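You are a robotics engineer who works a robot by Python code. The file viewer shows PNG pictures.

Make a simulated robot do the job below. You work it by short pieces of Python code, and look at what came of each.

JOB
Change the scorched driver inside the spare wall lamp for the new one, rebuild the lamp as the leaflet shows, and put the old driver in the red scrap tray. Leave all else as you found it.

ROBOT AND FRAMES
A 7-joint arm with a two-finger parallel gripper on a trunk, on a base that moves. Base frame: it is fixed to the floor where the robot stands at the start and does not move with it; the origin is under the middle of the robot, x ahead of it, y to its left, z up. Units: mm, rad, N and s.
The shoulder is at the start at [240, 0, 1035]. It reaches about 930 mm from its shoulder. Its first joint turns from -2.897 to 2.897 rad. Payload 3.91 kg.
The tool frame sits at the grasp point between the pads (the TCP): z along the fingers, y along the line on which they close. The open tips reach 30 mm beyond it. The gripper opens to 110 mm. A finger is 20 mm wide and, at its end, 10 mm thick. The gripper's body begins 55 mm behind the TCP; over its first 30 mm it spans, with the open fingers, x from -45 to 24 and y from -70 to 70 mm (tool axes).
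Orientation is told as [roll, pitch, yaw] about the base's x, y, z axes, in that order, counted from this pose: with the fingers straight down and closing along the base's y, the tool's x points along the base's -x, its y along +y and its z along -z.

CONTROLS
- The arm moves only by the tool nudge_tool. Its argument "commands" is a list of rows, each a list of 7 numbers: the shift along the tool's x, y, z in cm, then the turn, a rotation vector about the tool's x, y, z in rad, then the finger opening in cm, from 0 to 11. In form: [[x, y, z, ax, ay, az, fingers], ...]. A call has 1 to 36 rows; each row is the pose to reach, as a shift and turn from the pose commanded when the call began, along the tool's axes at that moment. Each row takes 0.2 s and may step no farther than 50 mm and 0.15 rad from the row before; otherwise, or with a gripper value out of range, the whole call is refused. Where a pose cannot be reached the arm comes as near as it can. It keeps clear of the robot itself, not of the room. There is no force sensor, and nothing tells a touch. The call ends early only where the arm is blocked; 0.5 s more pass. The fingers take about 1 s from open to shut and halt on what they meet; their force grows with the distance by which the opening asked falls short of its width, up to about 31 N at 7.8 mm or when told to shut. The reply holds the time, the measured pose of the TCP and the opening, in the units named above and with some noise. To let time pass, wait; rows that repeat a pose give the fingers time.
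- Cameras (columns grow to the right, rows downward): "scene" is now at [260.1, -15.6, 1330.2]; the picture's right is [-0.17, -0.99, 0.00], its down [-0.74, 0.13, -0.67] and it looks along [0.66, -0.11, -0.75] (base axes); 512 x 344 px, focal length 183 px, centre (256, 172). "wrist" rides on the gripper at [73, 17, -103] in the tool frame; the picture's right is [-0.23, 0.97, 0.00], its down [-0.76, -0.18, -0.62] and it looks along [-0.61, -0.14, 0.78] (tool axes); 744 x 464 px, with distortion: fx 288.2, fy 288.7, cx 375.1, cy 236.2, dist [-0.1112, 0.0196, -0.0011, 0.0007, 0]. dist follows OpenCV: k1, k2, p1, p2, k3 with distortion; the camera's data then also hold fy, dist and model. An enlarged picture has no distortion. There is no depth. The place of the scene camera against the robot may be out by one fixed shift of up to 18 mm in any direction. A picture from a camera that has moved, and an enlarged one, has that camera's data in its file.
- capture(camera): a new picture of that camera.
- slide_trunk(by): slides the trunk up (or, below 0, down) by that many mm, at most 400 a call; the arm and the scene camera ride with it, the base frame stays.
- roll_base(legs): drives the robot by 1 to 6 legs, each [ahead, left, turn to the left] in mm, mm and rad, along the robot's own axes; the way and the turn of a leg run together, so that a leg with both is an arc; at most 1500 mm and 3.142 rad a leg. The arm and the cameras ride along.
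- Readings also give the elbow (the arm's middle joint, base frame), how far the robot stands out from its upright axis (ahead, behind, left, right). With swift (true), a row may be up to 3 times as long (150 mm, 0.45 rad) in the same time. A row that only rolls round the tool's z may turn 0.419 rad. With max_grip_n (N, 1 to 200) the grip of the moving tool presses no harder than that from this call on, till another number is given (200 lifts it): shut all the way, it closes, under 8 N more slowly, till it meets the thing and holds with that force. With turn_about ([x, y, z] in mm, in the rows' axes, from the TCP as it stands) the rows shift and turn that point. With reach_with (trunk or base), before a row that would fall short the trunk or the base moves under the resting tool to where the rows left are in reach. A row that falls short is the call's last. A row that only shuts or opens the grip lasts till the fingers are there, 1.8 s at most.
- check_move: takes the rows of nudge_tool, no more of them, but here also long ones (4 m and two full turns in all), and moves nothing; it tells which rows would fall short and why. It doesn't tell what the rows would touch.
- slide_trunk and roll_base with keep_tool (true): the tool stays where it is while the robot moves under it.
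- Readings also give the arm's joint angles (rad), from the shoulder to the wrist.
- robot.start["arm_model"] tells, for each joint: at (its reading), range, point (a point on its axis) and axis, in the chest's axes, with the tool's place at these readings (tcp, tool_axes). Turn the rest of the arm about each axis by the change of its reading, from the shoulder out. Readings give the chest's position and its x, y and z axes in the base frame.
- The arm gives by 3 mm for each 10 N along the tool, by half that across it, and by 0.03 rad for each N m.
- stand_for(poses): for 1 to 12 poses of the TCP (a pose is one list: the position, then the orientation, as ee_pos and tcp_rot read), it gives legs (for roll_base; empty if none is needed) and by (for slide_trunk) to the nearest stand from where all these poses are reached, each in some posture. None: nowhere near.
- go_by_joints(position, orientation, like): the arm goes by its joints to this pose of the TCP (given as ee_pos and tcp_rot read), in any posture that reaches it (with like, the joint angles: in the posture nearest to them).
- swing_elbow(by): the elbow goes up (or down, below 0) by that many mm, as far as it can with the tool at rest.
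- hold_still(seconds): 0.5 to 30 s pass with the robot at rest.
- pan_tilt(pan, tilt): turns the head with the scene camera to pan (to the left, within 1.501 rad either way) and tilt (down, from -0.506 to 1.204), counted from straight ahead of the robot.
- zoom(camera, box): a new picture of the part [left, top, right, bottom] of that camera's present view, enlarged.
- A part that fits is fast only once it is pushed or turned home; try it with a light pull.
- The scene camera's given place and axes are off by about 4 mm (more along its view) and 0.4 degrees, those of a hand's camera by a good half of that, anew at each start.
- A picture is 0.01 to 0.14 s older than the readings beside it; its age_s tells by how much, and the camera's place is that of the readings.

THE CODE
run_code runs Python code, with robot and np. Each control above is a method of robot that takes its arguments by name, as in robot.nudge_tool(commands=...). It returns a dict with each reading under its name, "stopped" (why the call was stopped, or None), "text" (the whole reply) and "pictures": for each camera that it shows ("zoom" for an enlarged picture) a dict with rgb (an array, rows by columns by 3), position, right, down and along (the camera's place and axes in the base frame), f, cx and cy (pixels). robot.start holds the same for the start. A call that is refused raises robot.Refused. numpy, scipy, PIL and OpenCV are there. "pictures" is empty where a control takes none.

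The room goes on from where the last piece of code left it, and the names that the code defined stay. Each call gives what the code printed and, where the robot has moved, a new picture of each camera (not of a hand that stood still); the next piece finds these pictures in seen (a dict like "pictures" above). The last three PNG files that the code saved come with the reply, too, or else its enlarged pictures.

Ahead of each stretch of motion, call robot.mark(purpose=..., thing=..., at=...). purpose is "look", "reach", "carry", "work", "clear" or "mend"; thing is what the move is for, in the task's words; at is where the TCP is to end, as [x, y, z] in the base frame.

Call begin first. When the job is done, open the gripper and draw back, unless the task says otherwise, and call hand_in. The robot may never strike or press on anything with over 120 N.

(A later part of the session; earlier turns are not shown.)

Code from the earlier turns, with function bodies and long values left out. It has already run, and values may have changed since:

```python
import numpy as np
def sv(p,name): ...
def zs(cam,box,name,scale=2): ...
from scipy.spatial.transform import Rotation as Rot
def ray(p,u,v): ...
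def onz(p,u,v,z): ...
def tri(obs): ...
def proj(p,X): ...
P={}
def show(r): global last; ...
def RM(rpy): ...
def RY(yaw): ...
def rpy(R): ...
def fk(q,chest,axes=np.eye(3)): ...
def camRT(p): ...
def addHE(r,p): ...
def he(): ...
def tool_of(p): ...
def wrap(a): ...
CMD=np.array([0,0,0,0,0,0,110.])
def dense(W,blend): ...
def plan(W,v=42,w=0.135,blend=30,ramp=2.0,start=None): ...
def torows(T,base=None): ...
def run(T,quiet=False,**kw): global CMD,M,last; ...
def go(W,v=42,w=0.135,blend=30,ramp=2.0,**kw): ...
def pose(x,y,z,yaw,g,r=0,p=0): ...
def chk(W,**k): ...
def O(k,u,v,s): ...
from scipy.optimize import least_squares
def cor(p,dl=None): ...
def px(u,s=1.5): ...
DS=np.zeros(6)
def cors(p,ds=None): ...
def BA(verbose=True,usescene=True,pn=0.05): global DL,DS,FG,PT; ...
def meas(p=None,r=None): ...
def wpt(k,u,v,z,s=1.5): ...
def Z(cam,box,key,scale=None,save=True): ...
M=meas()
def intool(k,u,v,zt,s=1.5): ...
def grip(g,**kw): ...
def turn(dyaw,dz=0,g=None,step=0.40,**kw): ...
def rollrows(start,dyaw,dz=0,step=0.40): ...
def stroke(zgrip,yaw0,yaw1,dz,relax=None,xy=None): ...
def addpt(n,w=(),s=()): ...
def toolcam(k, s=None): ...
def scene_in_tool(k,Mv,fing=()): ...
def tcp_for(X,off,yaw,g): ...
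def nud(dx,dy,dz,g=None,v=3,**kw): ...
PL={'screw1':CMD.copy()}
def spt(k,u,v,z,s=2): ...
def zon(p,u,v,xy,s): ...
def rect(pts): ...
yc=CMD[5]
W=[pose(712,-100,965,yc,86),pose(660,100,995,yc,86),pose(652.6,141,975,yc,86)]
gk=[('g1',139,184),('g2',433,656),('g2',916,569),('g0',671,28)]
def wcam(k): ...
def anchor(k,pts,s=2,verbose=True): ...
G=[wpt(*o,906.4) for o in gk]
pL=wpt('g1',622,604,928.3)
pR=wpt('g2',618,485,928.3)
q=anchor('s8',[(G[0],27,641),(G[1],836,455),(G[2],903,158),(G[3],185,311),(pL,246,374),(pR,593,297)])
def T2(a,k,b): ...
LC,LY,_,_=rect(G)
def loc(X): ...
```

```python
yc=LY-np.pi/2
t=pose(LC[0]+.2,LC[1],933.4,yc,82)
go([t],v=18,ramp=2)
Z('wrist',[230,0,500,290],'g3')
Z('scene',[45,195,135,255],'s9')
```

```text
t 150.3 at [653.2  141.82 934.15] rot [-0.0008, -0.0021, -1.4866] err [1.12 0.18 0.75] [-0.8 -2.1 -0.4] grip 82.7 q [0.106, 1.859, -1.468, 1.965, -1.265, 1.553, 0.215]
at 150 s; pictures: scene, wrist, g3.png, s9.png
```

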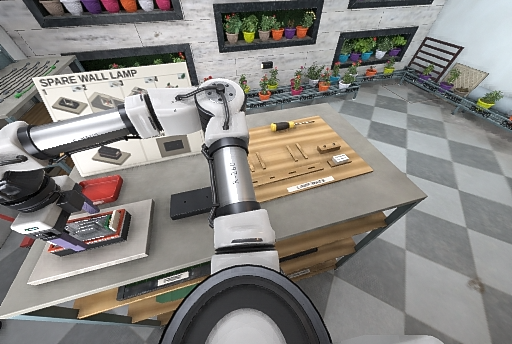

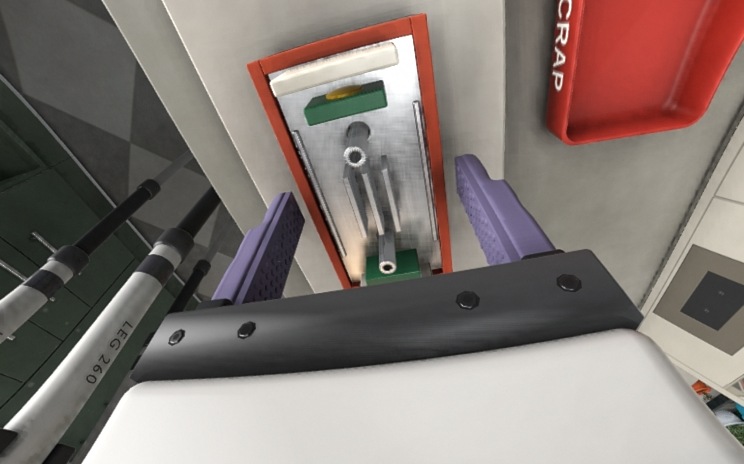

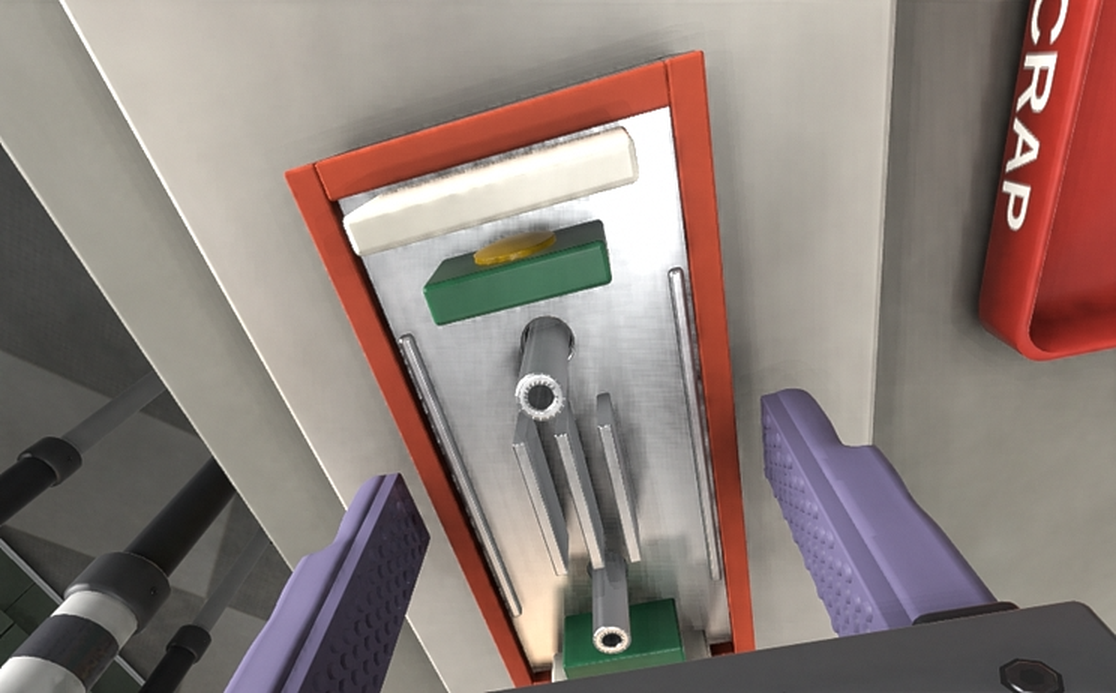

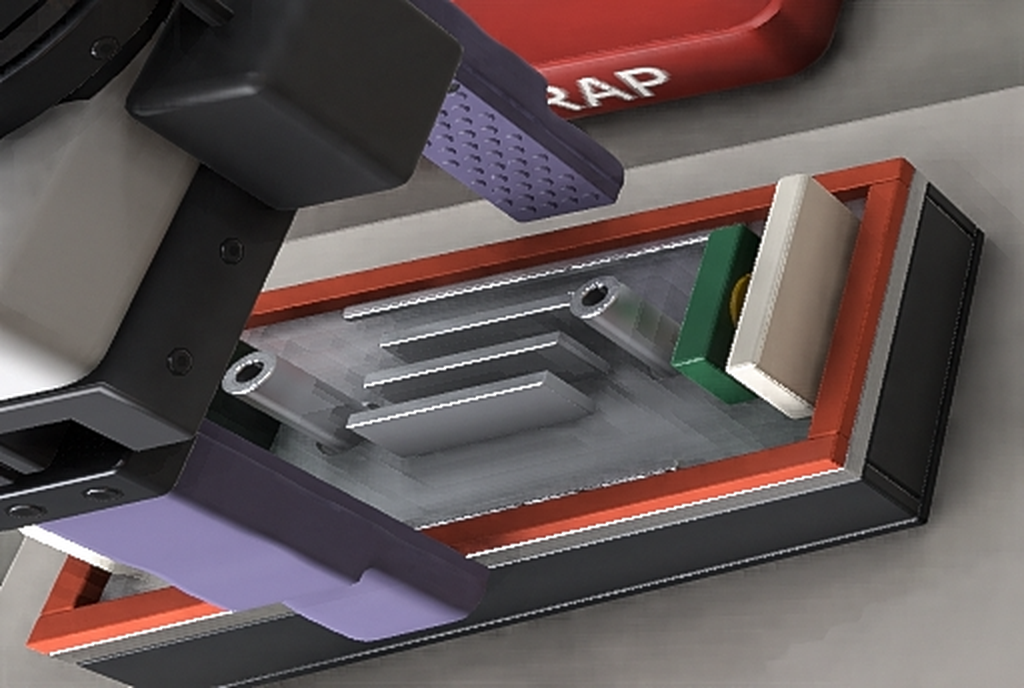

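```python
def Rz(a): return Rot.from_euler('z',a).as_matrix()
def fitobj(obs,yaw0,fixz=None,verbose=True):
    """obs: (key,u,v,X in the thing's frame). Gives x,y,dz,yaw of the thing and the TCP in its frame."""
    C={k:wcam(k) for k in set(o[0] for o in obs)}
    def res(x):
        r=np.concatenate([(proj(C[k],Rz(x[3])@np.array(X,float)+x[:3])-[px(u),px(v)])/C[k]['f']*200 for k,u,v,X in obs])
        return np.r_[r,(x[2]-fixz)/1.5] if fixz is not None else r
    k,u,v,X=obs[0]; x0=np.r_[(onz(C[k],px(u),px(v),X[2])-Rz(yaw0)@np.array(X,float))[:2],0,yaw0]
    s=least_squares(res,x0,x_scale=[1,1,1,.01]); x=s.x; Mv=P[obs[0][0]]['M']
    rel=np.r_[Rz(x[3]).T@(Mv[:3]-x[:3]),wrap(Mv[5]-x[3])]
    if verbose: print('thing',x[:3],round(x[3],4),'tcp in thing',rel[:3],round(rel[3],4),'max res mm',np.abs(s.fun).max().round(2))
    return x,rel
GW,GL=36.25,71.2
x,rel=fitobj([('g3',286,173,(-GW,GL,906.4)),('g3',703,51,(GW,GL,906.4)),('g3',540,397,(0,31,928.4)),('g3',611,639,(0,-31,928.4))],LY)
x,rel=fitobj([('g1',139,184,(-GW,GL,906.4)),('g0',671,28,(GW,GL,906.4)),('g2',433,656,(-GW,-GL,906.4)),('g2',916,569,(GW,-GL,906.4)),('g1',622,604,(0,31,928.4)),('g2',618,485,(0,-31,928.4))],LY)
```

```text
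thing [652.91 141.5    0.59] 0.0838 tcp in thing [  0.32   0.3  933.55] -1.5704 max res mm 0.42
thing [651.9  141.63   0.2 ] 0.0851 tcp in thing [  0.04   0.23 975.15] -1.5799 max res mm 0.31
at 150 s; pictures: none, as the robot has not moved
```

```python
a=CMD.copy(); a[2]-=0.35; a[0]-=0.2; b=a.copy(); b[6]=0
run([a,b],max_grip_n=14)
PL['gasket0']=CMD.copy()
Z('wrist',[230,0,500,290],'g4')
robot.mark(purpose='carry',thing='gasket of the lamp',at=[844,-296,898])
t=CMD.copy(); t[2]+=8; go([t],v=4,ramp=0)
Z('wrist',[230,0,500,290],'g5')
Z('scene',[45,195,135,255],'a')
```

```text
t 151.7 at [653.09 141.74 933.85] rot [-0.0007, -0.0019, -1.4866] err [1.21 0.09 0.8 ] [-0.7 -1.9 -0.5] grip 72.3 q [0.106, 1.857, -1.47, 1.967, -1.265, 1.553, 0.216]
t 152.6 at [652.4  141.37 941.26] rot [0.0002, -0.0012, -1.4859] err [ 0.52 -0.27  0.21] [ 0.2 -1.2  0.2] grip 72.3 q [0.106, 1.868, -1.454, 1.96, -1.251, 1.564, 0.213]
at 153 s; pictures: scene, wrist, g4.png, g5.png, a.png
```

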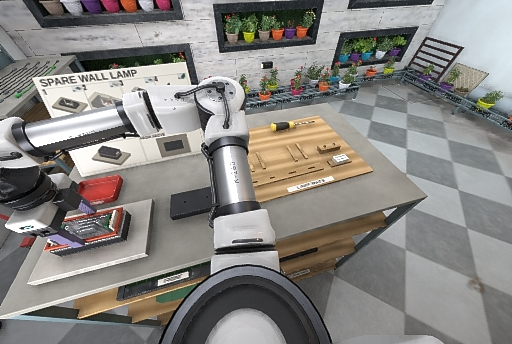

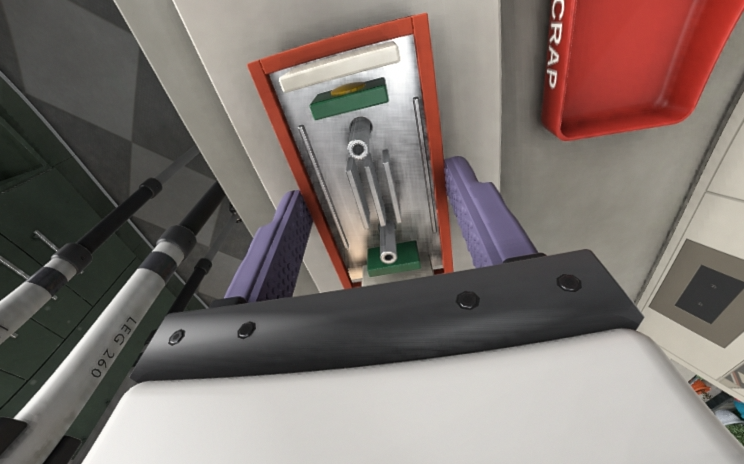

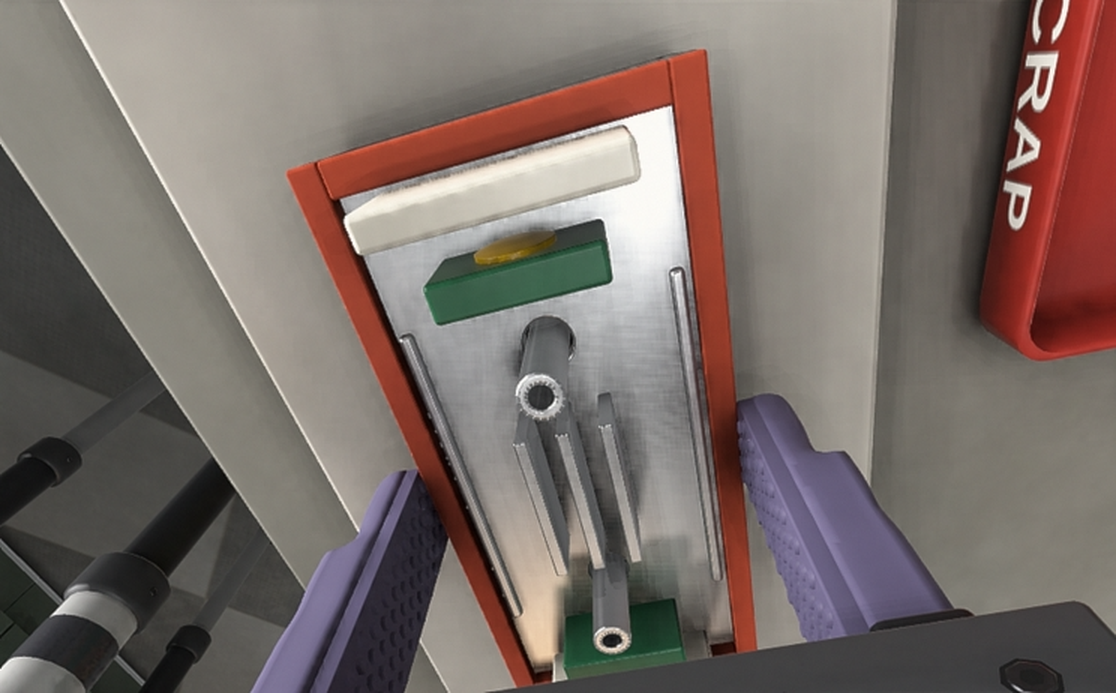

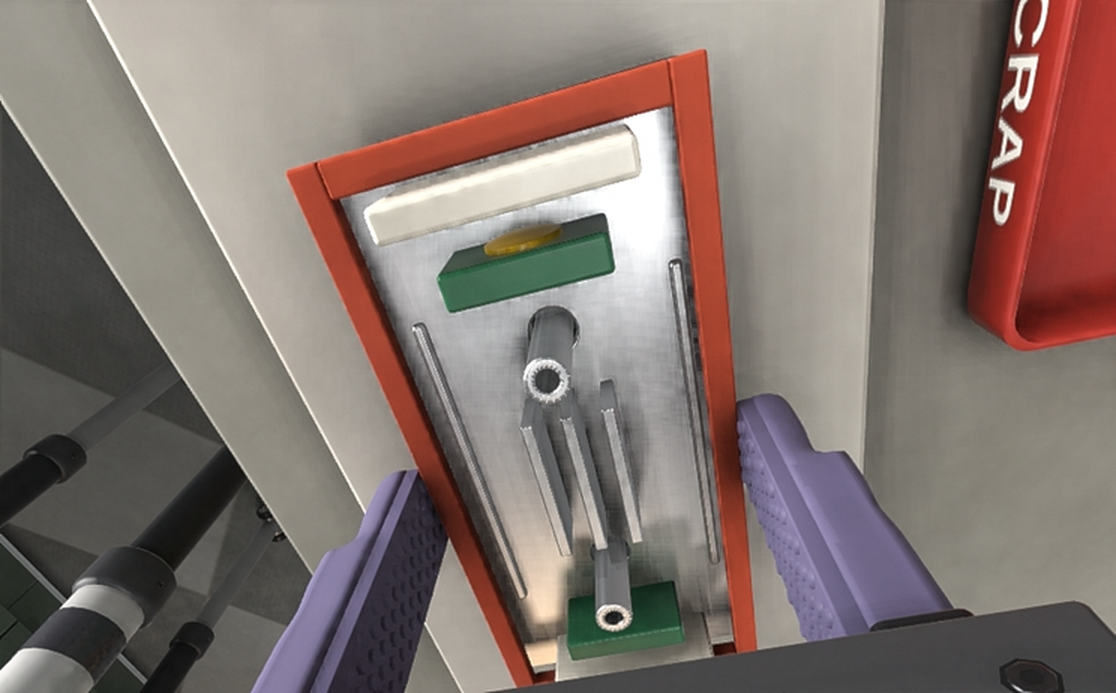

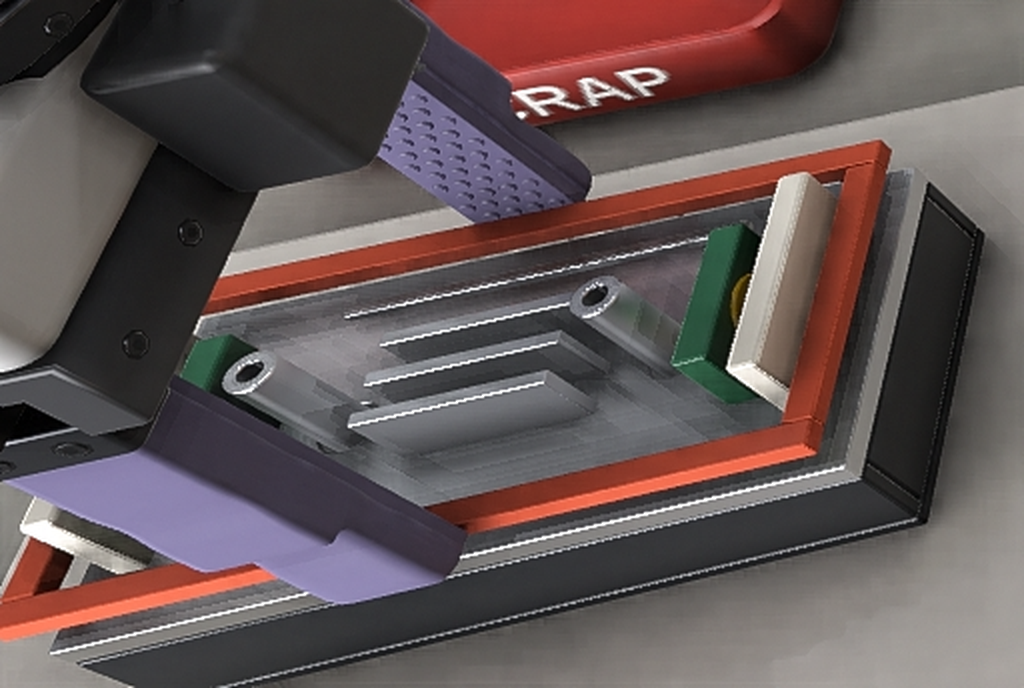

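```python
r3=[wpt('b4',*uv,866.4) for uv in [(572,110),(831,351),(864,318),(606,60)]]; print(np.array(r3))
YB=0.134
r1c=np.mean([PT[n] for n in('a1NL','a1FL','a2NR','a2FR')],0); print(r1c)
r2c=np.mean(r3,0)+20.6*np.array([-np.sin(YB),np.cos(YB),0]); print(r2c, wpt('b4',992,189,866.4),wpt('b4',1041,144,866.4))
yb=YB-np.pi/2
a=CMD.copy(); a[2]=966
T=list(plan([a],v=8,ramp=0))
b=a.copy(); b[2]=990
T+=list(plan([b,pose(720,-100,995,yc,0),pose(r2c[0],r2c[1],960,yb,0),pose(r2c[0],r2c[1],904,yb,0)],v=42,blend=[20,100,40],ramp=2.5,start=a))
robot.mark(purpose='carry',thing='gasket of the lamp',at=[float(r2c[0]),float(r2c[1]),897])
print(len(T)); run(T)
Z('wrist',[200,0,560,290],'a')
Z('scene',[265,125,345,180],'b')
```

```text
[[ 827.64 -484.85  866.4 ]
 [ 910.28 -473.8   866.4 ]
 [ 908.97 -464.82  866.4 ]
 [ 826.87 -475.51  866.4 ]]
[ 843.89 -296.33  866.38]
[ 865.69 -454.33  866.4 ] [ 904.4  -434.61  866.4 ] [ 903.7  -424.97  866.4 ]
24
t 157.8 at [ 866.59 -455.89  902.88] rot [0.0012, 0.0033, -1.4392] err [ 0.9  -1.56 -1.12] [ 1.2  3.3 -2.4] grip 72.3 q [1.281, 1.698, -1.496, 1.613, -1.436, 1.641, -1.363]
at 158 s; pictures: scene, wrist, a.png, b.png
```

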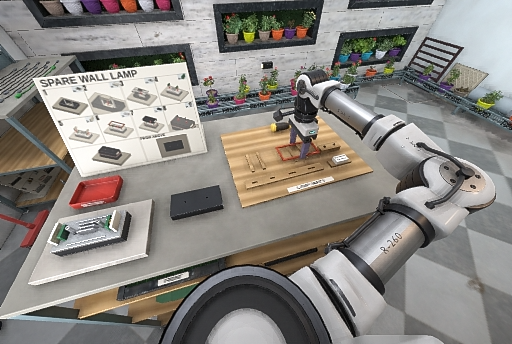

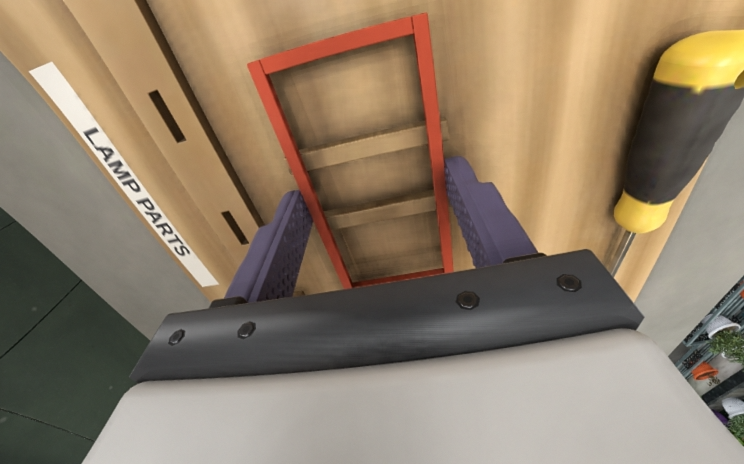

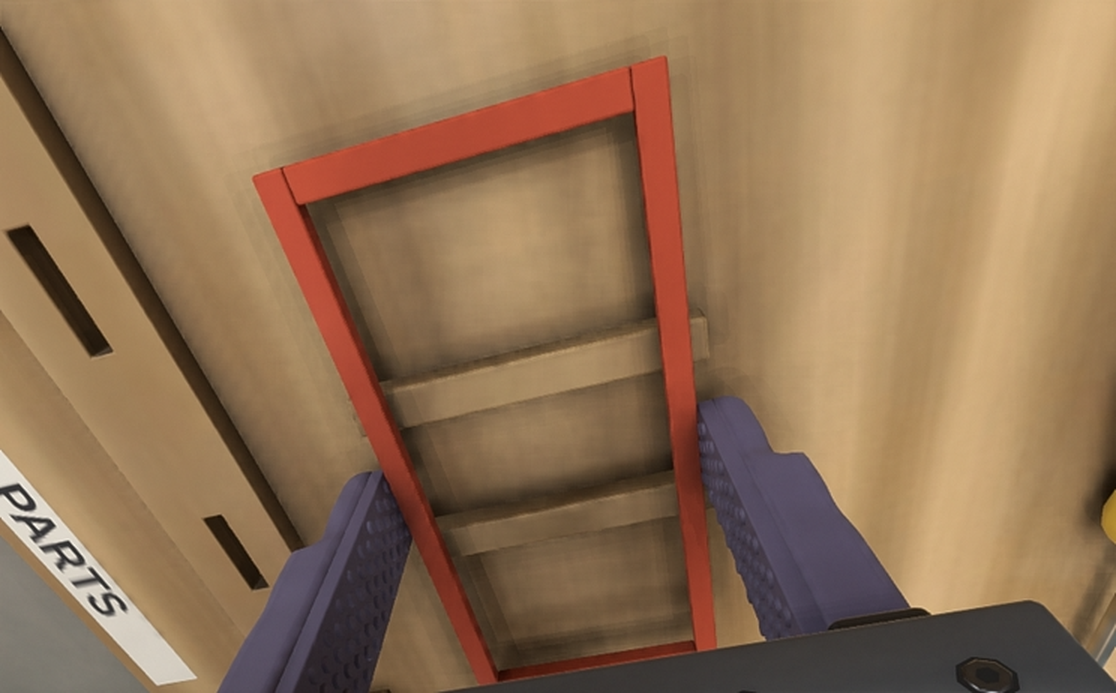

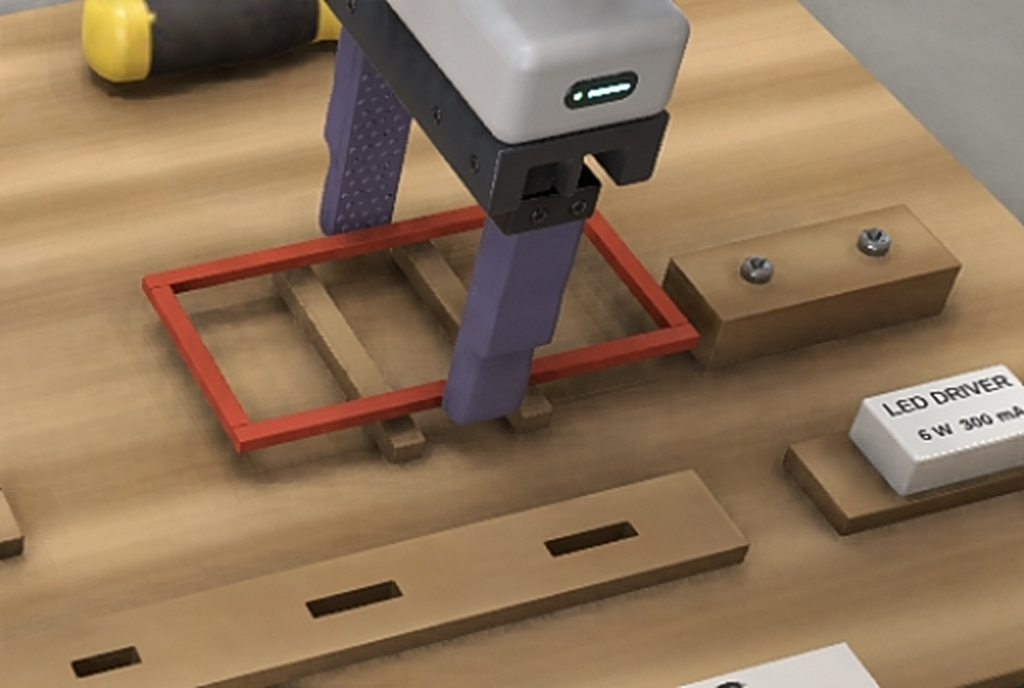

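```python
t=CMD.copy(); t[2]=897.2; t[1]+=1; t[0]-=.5; go([t],v=4,ramp=0); PL['gasket']=CMD.copy()
robot.mark(purpose='clear',thing='gasket of the lamp',at=[865,-453,950])
grip(84,quiet=True)
LC=np.array([652.4,141.5,0]); LY=0.0845; yc=LY-np.pi/2
def lp(u,v,z,g,yaw=None): 
    X=LC+Rz(LY)@np.array([u,v,0.]); return pose(X[0],X[1],z,LY-np.pi/2 if yaw is None else yaw,g)
a=CMD.copy(); a[2]=960
robot.mark(purpose='reach',thing='right lens of the lamp',at=lp(0,-61.5,937,0)[:3].tolist())
go([a,lp(15,-110,995,62),lp(0,-61.5,985,60),lp(0,-61.5,964,60)],v=44,blend=[40,30,15],ramp=2.5)
Z('wrist',[260,0,490,260],'d0')
```

```text
t 158.5 at [ 866.1  -453.37  898.51] rot [-0.0021, 0.0002, -1.4387] err [ 0.91 -0.04  1.31] [-2.1  0.2 -1.9] grip 72.3 q [1.283, 1.691, -1.501, 1.62, -1.443, 1.634, -1.358]
t 163.5 at [658.76  79.81 963.95] rot [0.0022, 0.0023, -1.4851] err [ 1.17 -0.41 -0.05] [2.2 2.3 1.2] grip 59.9 q [0.291, 1.866, -1.351, 2.084, -1.21, 1.607, 0.176]
at 164 s; pictures: scene, wrist, d0.png
```

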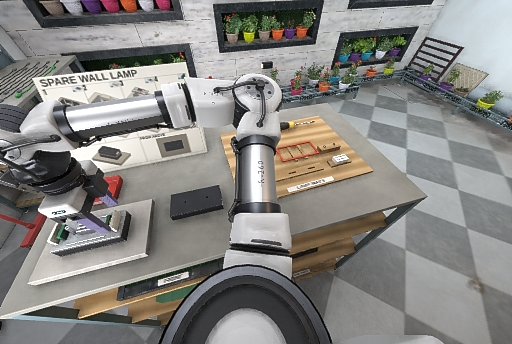

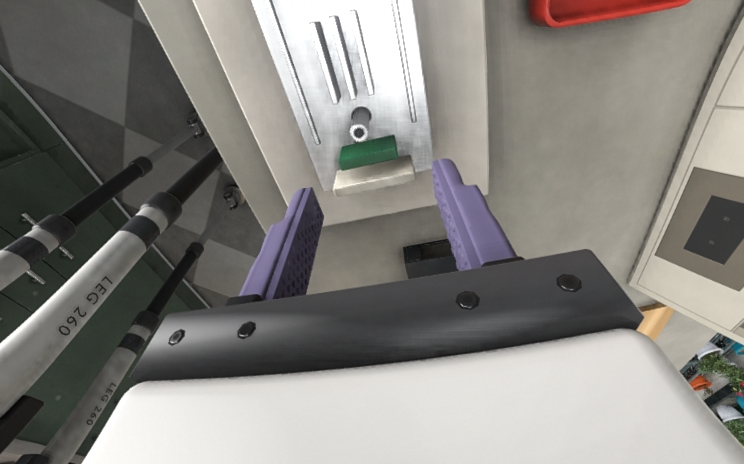

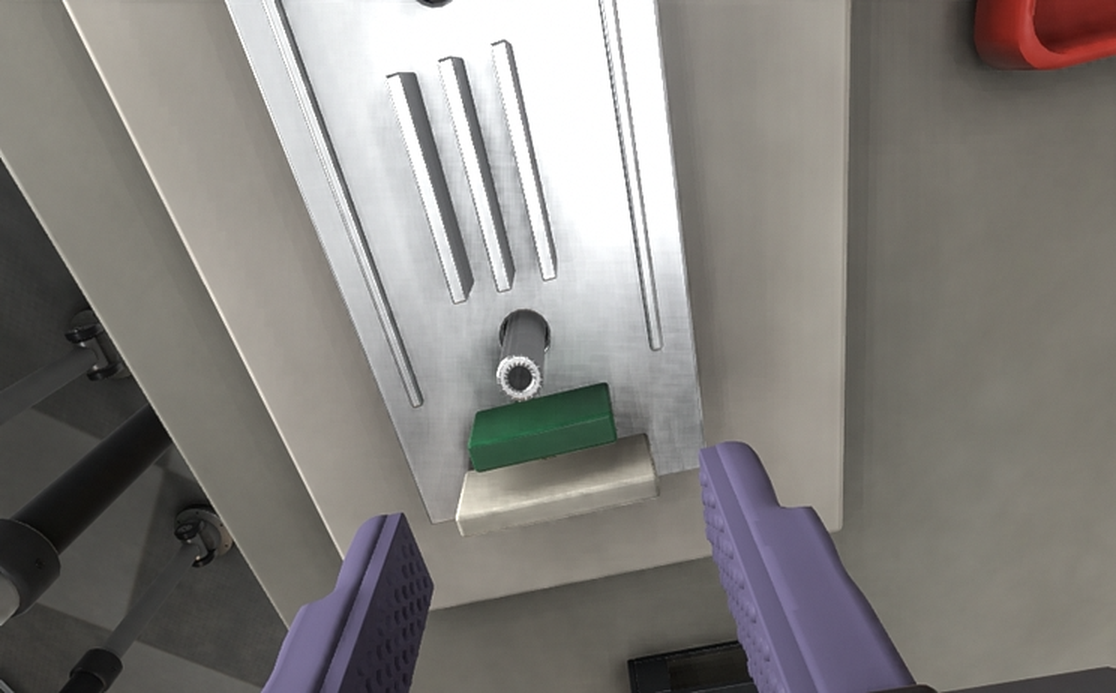

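```python
dc=np.mean([wpt('d0',*uv,925) for uv in [(456,517),(463,536),(660,495),(657,475)]],0); print(dc, dc-M[:3], wpt('d0',519,378,928.4), lp(0,-31,0,0)[:2])
t=CMD.copy(); t[:2]=dc[:2]-[0.8,0]; t[2]=937; t[6]=56
T=list(plan([t],v=14,ramp=1.5)); b=t.copy(); b[6]=0
run(T+[t,b],max_grip_n=200); PL['difR0']=CMD.copy()
Z('wrist',[260,0,490,260],'dR1')
robot.mark(purpose='carry',thing='right lens of the lamp',at=[778,-477,901])
nud(0,0,4,v=2)
Z('wrist',[260,0,490,260],'dR2')
Z('scene',[65,195,145,255],'a')
```

```text
[658.81  79.3  925.  ] [  0.05  -0.5  -38.95] [655.77 109.44 928.4 ] [655.02 110.61]
t 165.7 at [658.49  79.95 936.77] rot [0.0018, 0.0042, -1.4846] err [ 0.48  0.65 -0.23] [1.8 4.2 1.7] grip 45.2 q [0.293, 1.838, -1.403, 2.114, -1.26, 1.569, 0.187]
t 166.4 at [658.8   79.12 940.79] rot [0.0027, 0.0034, -1.4857] err [ 0.79 -0.19 -0.21] [2.7 3.4 0.6] grip 45.2 q [0.293, 1.841, -1.396, 2.11, -1.253, 1.574, 0.185]
at 166 s; pictures: scene, wrist, dR1.png, dR2.png, a.png
```

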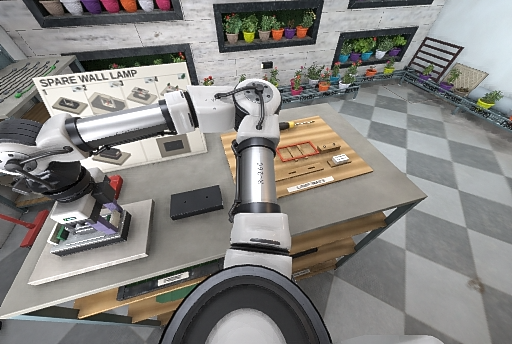

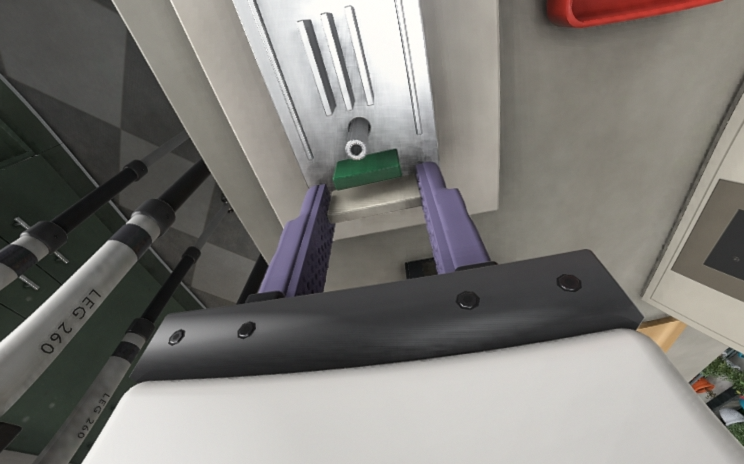

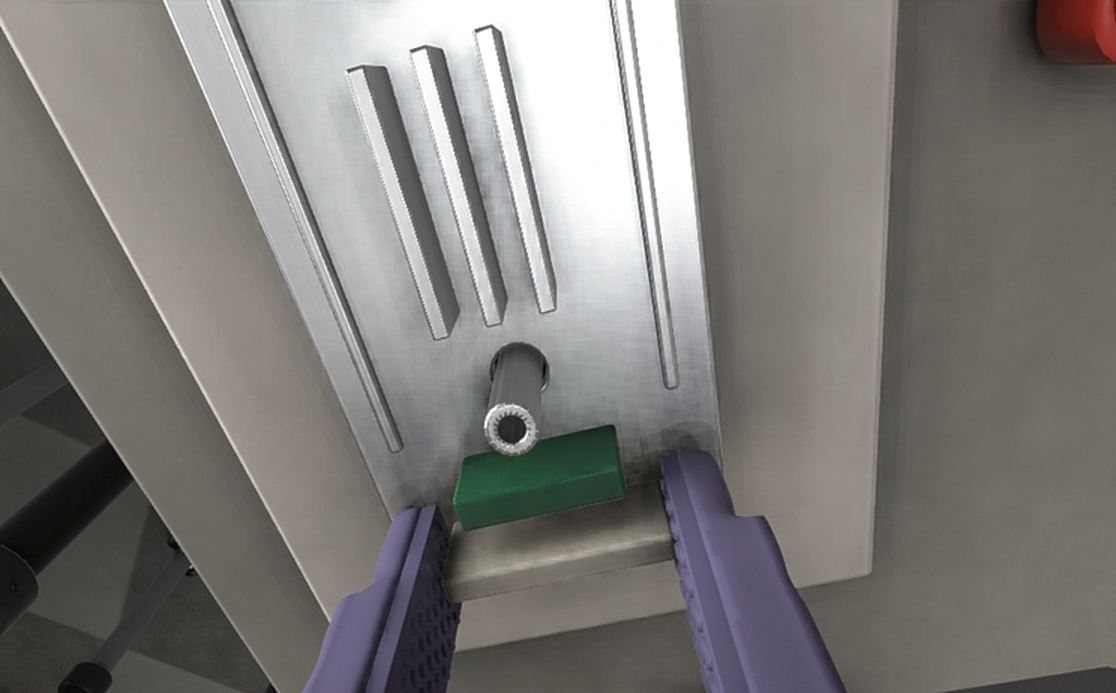

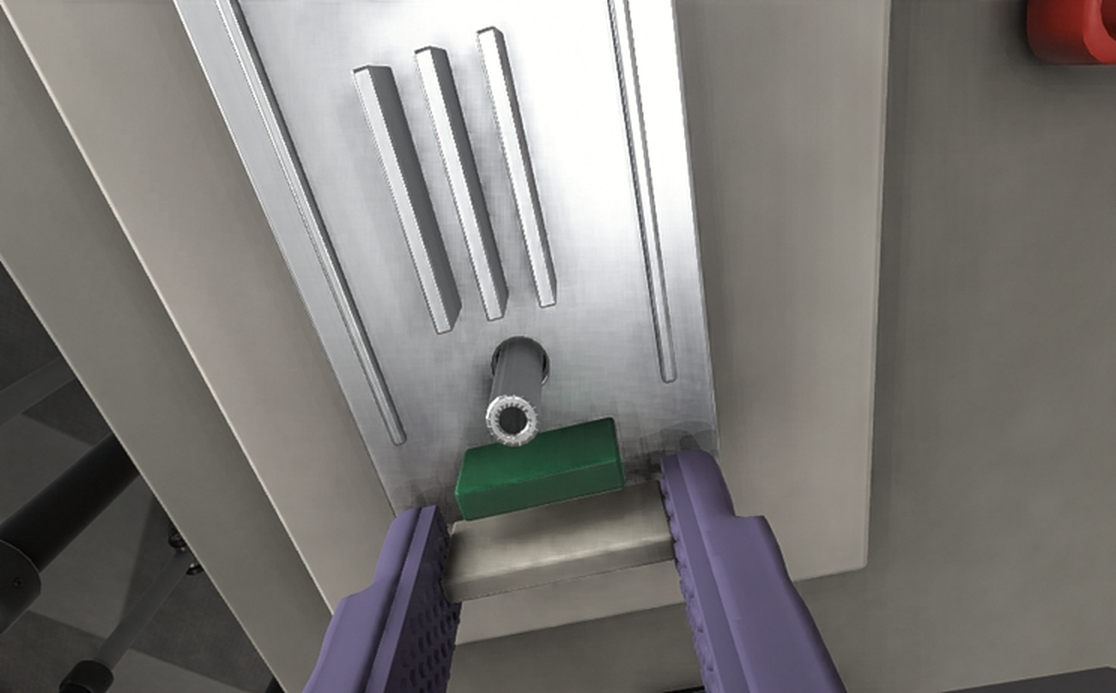

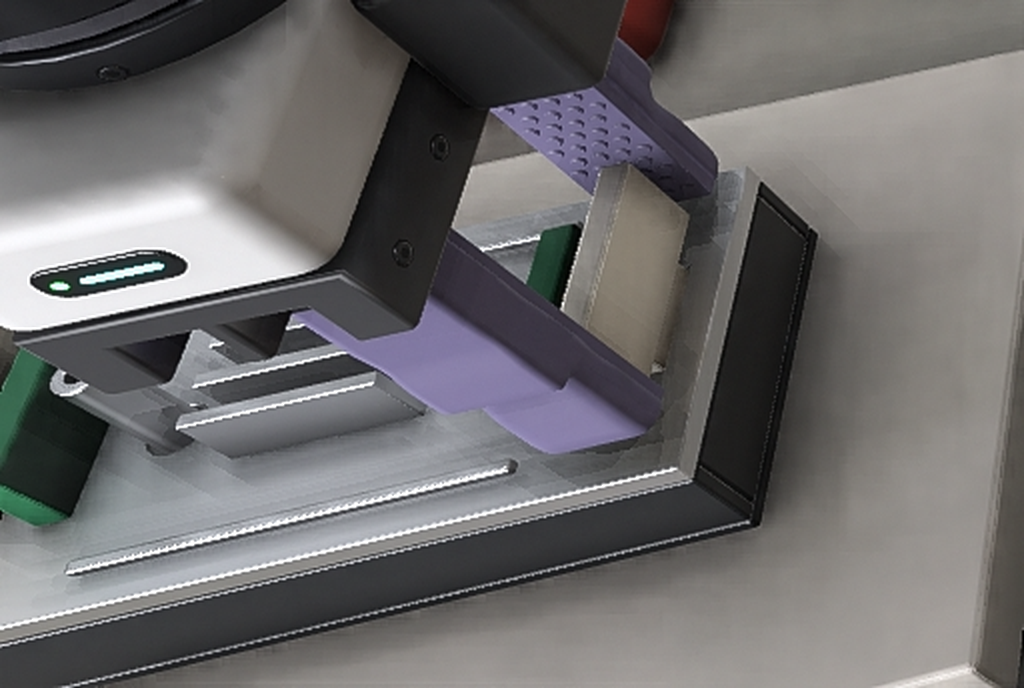

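```python
SL={}
for n,k,c in [('S1','b1',[(576,155),(509,207),(521,226),(585,175)]),('S2','b1',[(364,321),(309,364),(321,381),(376,338)]),('S3','b2',[(771,147),(640,251),(668,278),(797,174)]),('S4','b2',[(429,418),(317,507),(345,531),(455,443)])]:
    SL[n]=rect([wpt(k,*uv,866.3) for uv in c]); print(n,SL[n])
dd=np.array([intool('dR1',*uv,11.8) for uv in [(444,580),(452,602),(674,559),(672,538)]]); print(dd,dd.mean(0))
yr=YB-np.pi
offR=np.array([dd.mean(0)[0],0,34.5])
tg=tcp_for(SL['S4'][0]+[0,0,11],offR,yr,0); up=tg.copy(); up[2]=965
a=CMD.copy(); a[2]=952
T=list(plan([a],v=7,ramp=0)); b=a.copy(); b[2]=985
T+=list(plan([b,up,tg],v=44,blend=[25,40],ramp=2.5,start=a))
robot.mark(purpose='carry',thing='right lens of the lamp',at=tg[:3].tolist())
run(T)
Z('wrist',[290,120,460,250],'k1')
Z('scene',[280,150,330,190],'k1s')
Z('scene',[45,195,135,255],'s10')
```

```text
S1 (array([ 750.19, -277.84,  866.3 ]), np.float64(0.13347039861405263), np.float64(17.62348926193427), np.float64(5.144350379520906))
S2 (array([ 758.06, -337.38,  866.3 ]), np.float64(0.13053576518444884), np.float64(17.562811015300227), np.float64(5.3377388405847155))
S3 (array([ 767.4 , -406.75,  866.3 ]), np.float64(0.14393759159100047), np.float64(25.32418734118975), np.float64(5.368998722124226))
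S4 (array([ 776.91, -476.16,  866.3 ]), np.float64(0.13982912767255506), np.float64(25.599266974434006), np.float64(5.538101777326655))
[[  2.97 -21.59  11.8 ]
 [ -2.38 -21.75  11.8 ]
 [ -2.24  22.39  11.8 ]
 [  2.41  22.61  11.8 ]] [ 0.19  0.42 11.8 ]
t 170.7 at [ 777.4  -477.04  910.71] rot [0.0038, 0.0003, -3.0045] err [ 0.68 -0.86 -1.09] [3.8 0.3 3.1] grip 45.2 q [1.538, 1.707, -1.452, 1.873, -1.41, 1.644, 0.209]
at 171 s; pictures: scene, wrist, k1.png, k1s.png, s10.png
```

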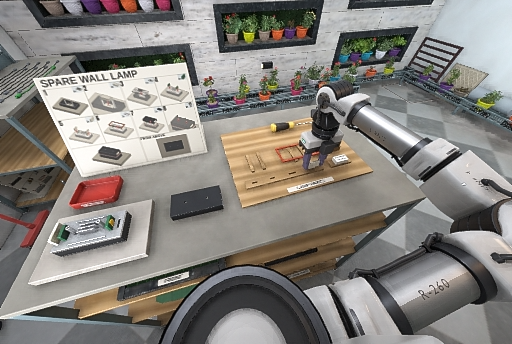

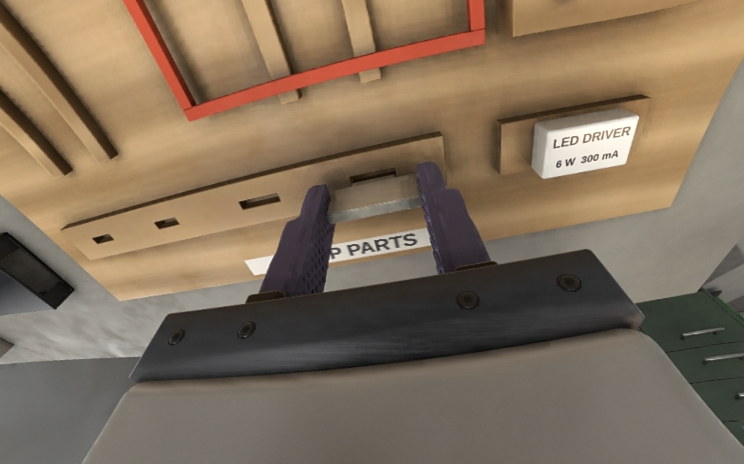

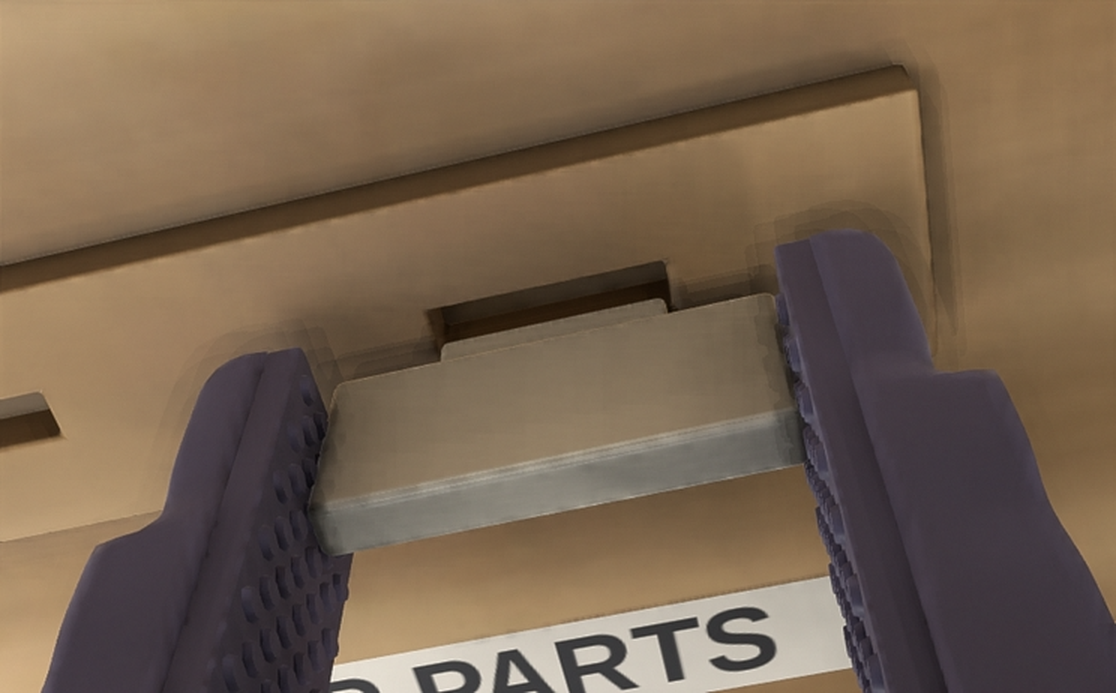

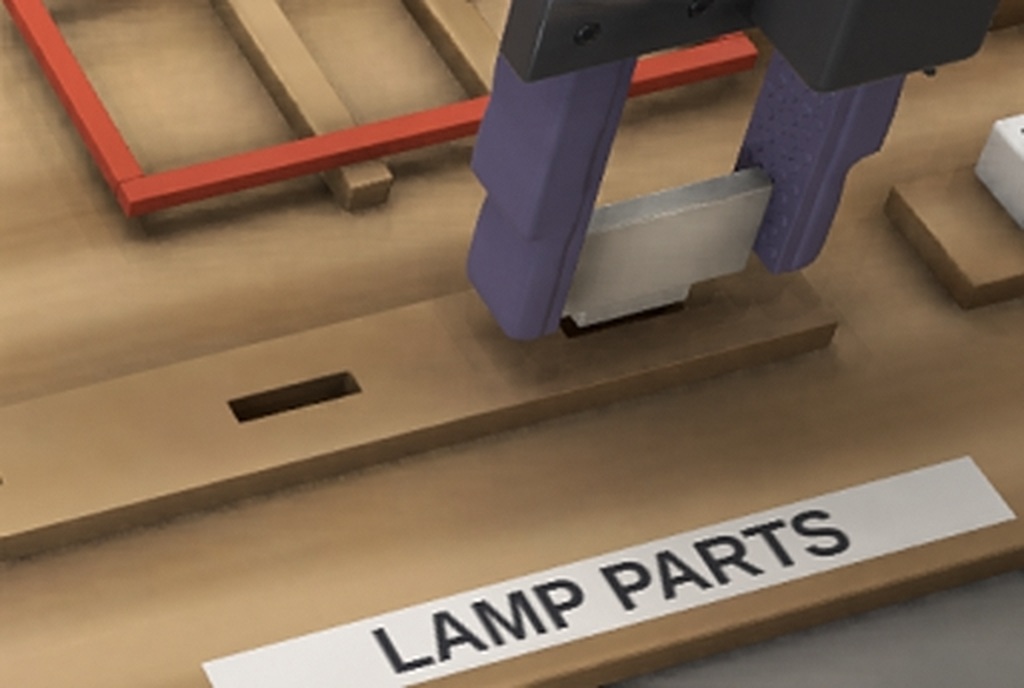

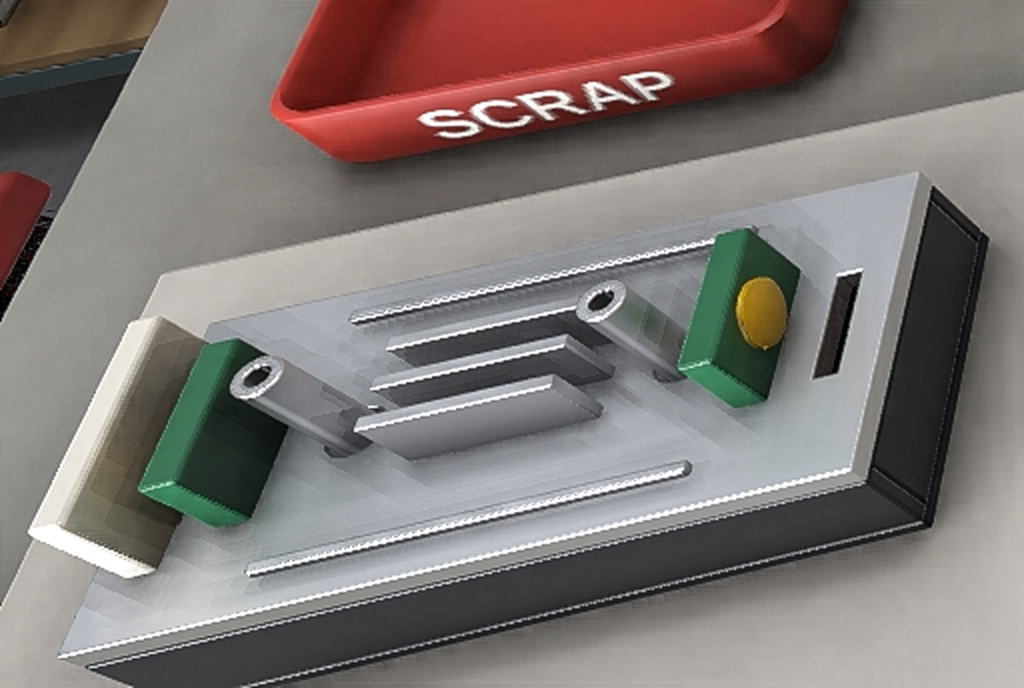

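```python
def onx(k,u,v,xt,s=1.5):
    o,d=ray(toolcam(k),px(u,s),px(v,s)); return o+d*(xt-o[0])/d[0]
top=[intool('k1',*uv,11.8) for uv in [(309,512),(797,411),(327,556),(806,462)]]; print(np.array(top))
xf=(top[0][0]+top[1][0])/2
print('shoulder',onx('k1',335,385,xf),onx('k1',774,292,xf)); print('tab',onx('k1',441,346,xf),onx('k1',664,297,xf))
zr=M[2]-866.3
print('slot',intool('k1',425,310,zr),intool('k1',666,260,zr), 'rack corner',wpt('k1',918,88,866.3),PT['rFR'])
qs=scene_in_tool('k1s',M)
def sonx(q,u,v,xt):
    o,d=ray(q,px(u,2),px(v,2)); return o+d*(xt-o[0])/d[0]
def sonz(q,u,v,zt):
    o,d=ray(q,px(u,2),px(v,2)); return o+d*(zt-o[2])/d[2]
print('scene: top',sonx(qs,772,183,-2.3),'shoulder',sonx(qs,748,268,-2.3),'tab',sonx(qs,583,327,-2.3),sonx(qs,690,299,-2.3),'slot',sonz(qs,569,338,zr),sonz(qs,686,309,zr))
```

```text
[[  2.5  -22.23  11.8 ]
 [  3.07  22.55  11.8 ]
 [ -2.6  -22.21  11.8 ]
 [ -2.31  22.66  11.8 ]]
shoulder [  2.79 -22.48  34.62] [ 2.79 23.09 35.03]
tab [  2.79 -11.38  38.34] [ 2.79 12.22 38.87]
slot [  4.26 -13.13  44.41] [ 4.12 12.98 44.41] rack corner [ 798.93 -514.68  866.3 ] [ 797.63 -514.1   866.32]
scene: top [-2.3  22.84 12.94] shoulder [-2.3  24.4  36.92] tab [ -2.3  -10.47  41.96] [-2.3  12.96 41.93] slot [ -2.2  -12.9   44.41] [-2.57 12.57 44.41]
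at 171 s; pictures: none, as the robot has not moved
```

```python
nud(1.1,-0.4,-3.8,v=2.5)
Z('wrist',[290,120,460,250],'k2')
```

```text
t 171.4 at [ 779.3  -475.44  907.49] rot [0.003, -0.0015, -3.0034] err [ 1.54  0.2  -0.51] [ 3.  -1.5  4.2] grip 45.2 q [1.532, 1.703, -1.459, 1.869, -1.414, 1.639, 0.213]
at 171 s; pictures: scene, wrist, k2.png
```

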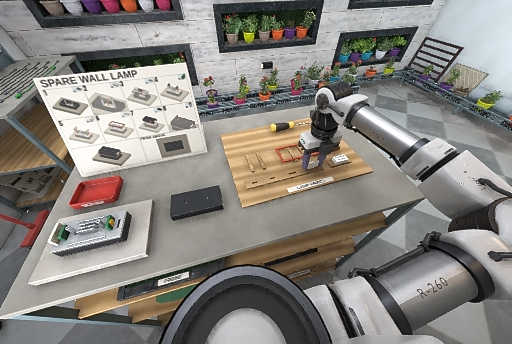

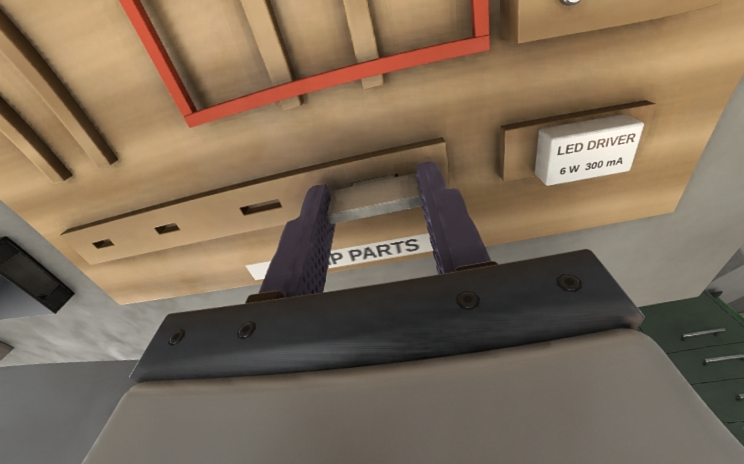

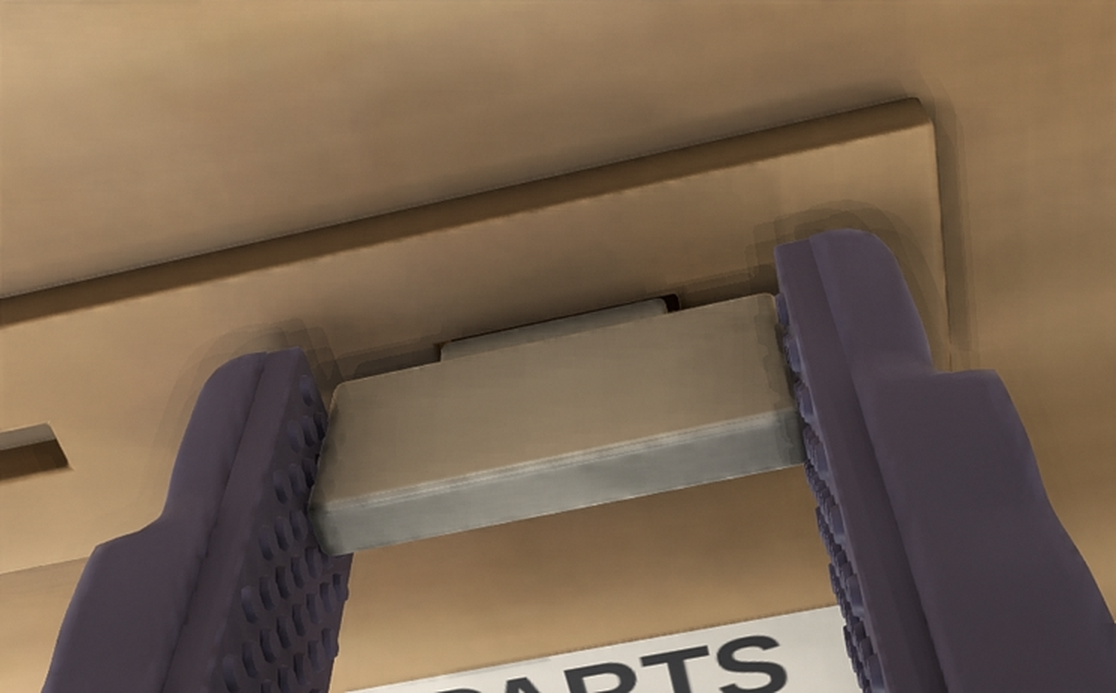

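```python
zr=M[2]-866.3
print('tab',onx('k2',441,346,2.3),onx('k2',664,297,2.3))
print('slot',intool('k2',435,344,zr),intool('k2',678,294,zr))
nud(-0.8,0.5,-0.3,v=2.5)
Z('wrist',[290,120,460,250],'k2')
```

```text
tab [  2.3  -11.55  39.33] [ 2.3  12.21 39.86]
slot [  1.74 -12.5   41.19] [ 1.64 13.63 41.19]
t 171.8 at [ 778.1  -475.65  907.09] rot [0.0036, -0.0004, -3.0034] err [ 1.07  0.59 -0.61] [ 3.6 -0.4  4.2] grip 45.2 q [1.536, 1.702, -1.459, 1.871, -1.415, 1.639, 0.211]
at 172 s; pictures: scene, wrist, k2.png
```

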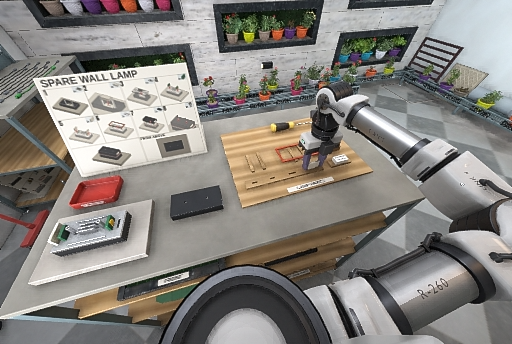

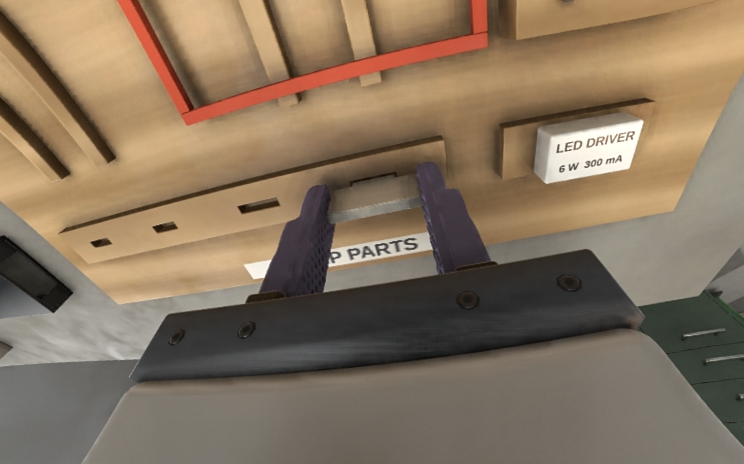

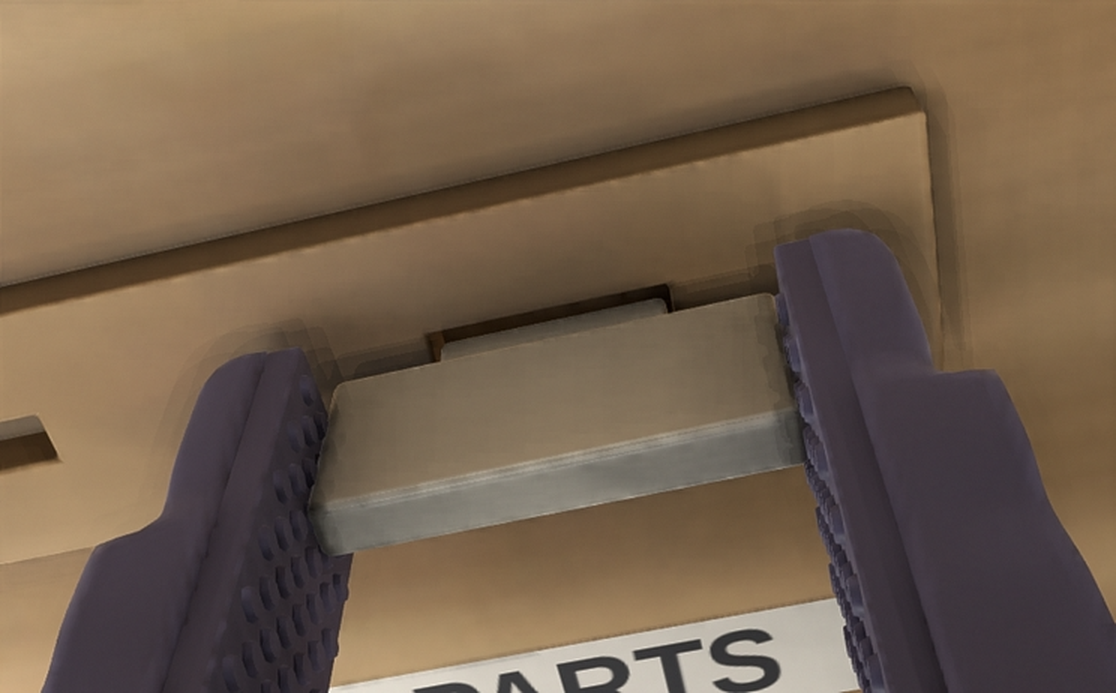

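```python
nud(0,-0.1,-6.3,v=2.2)
Z('wrist',[290,120,460,250],'k3')
Z('scene',[280,150,330,190],'a')
```

```text
t 172.8 at [ 777.49 -476.24  902.22] rot [0.0035, 0.0005, -3.0035] err [ 0.47 -0.1   0.82] [3.5 0.5 4.1] grip 45.2 q [1.536, 1.676, -1.456, 1.878, -1.44, 1.648, 0.216]
at 173 s; pictures: scene, wrist, k3.png, a.png
```

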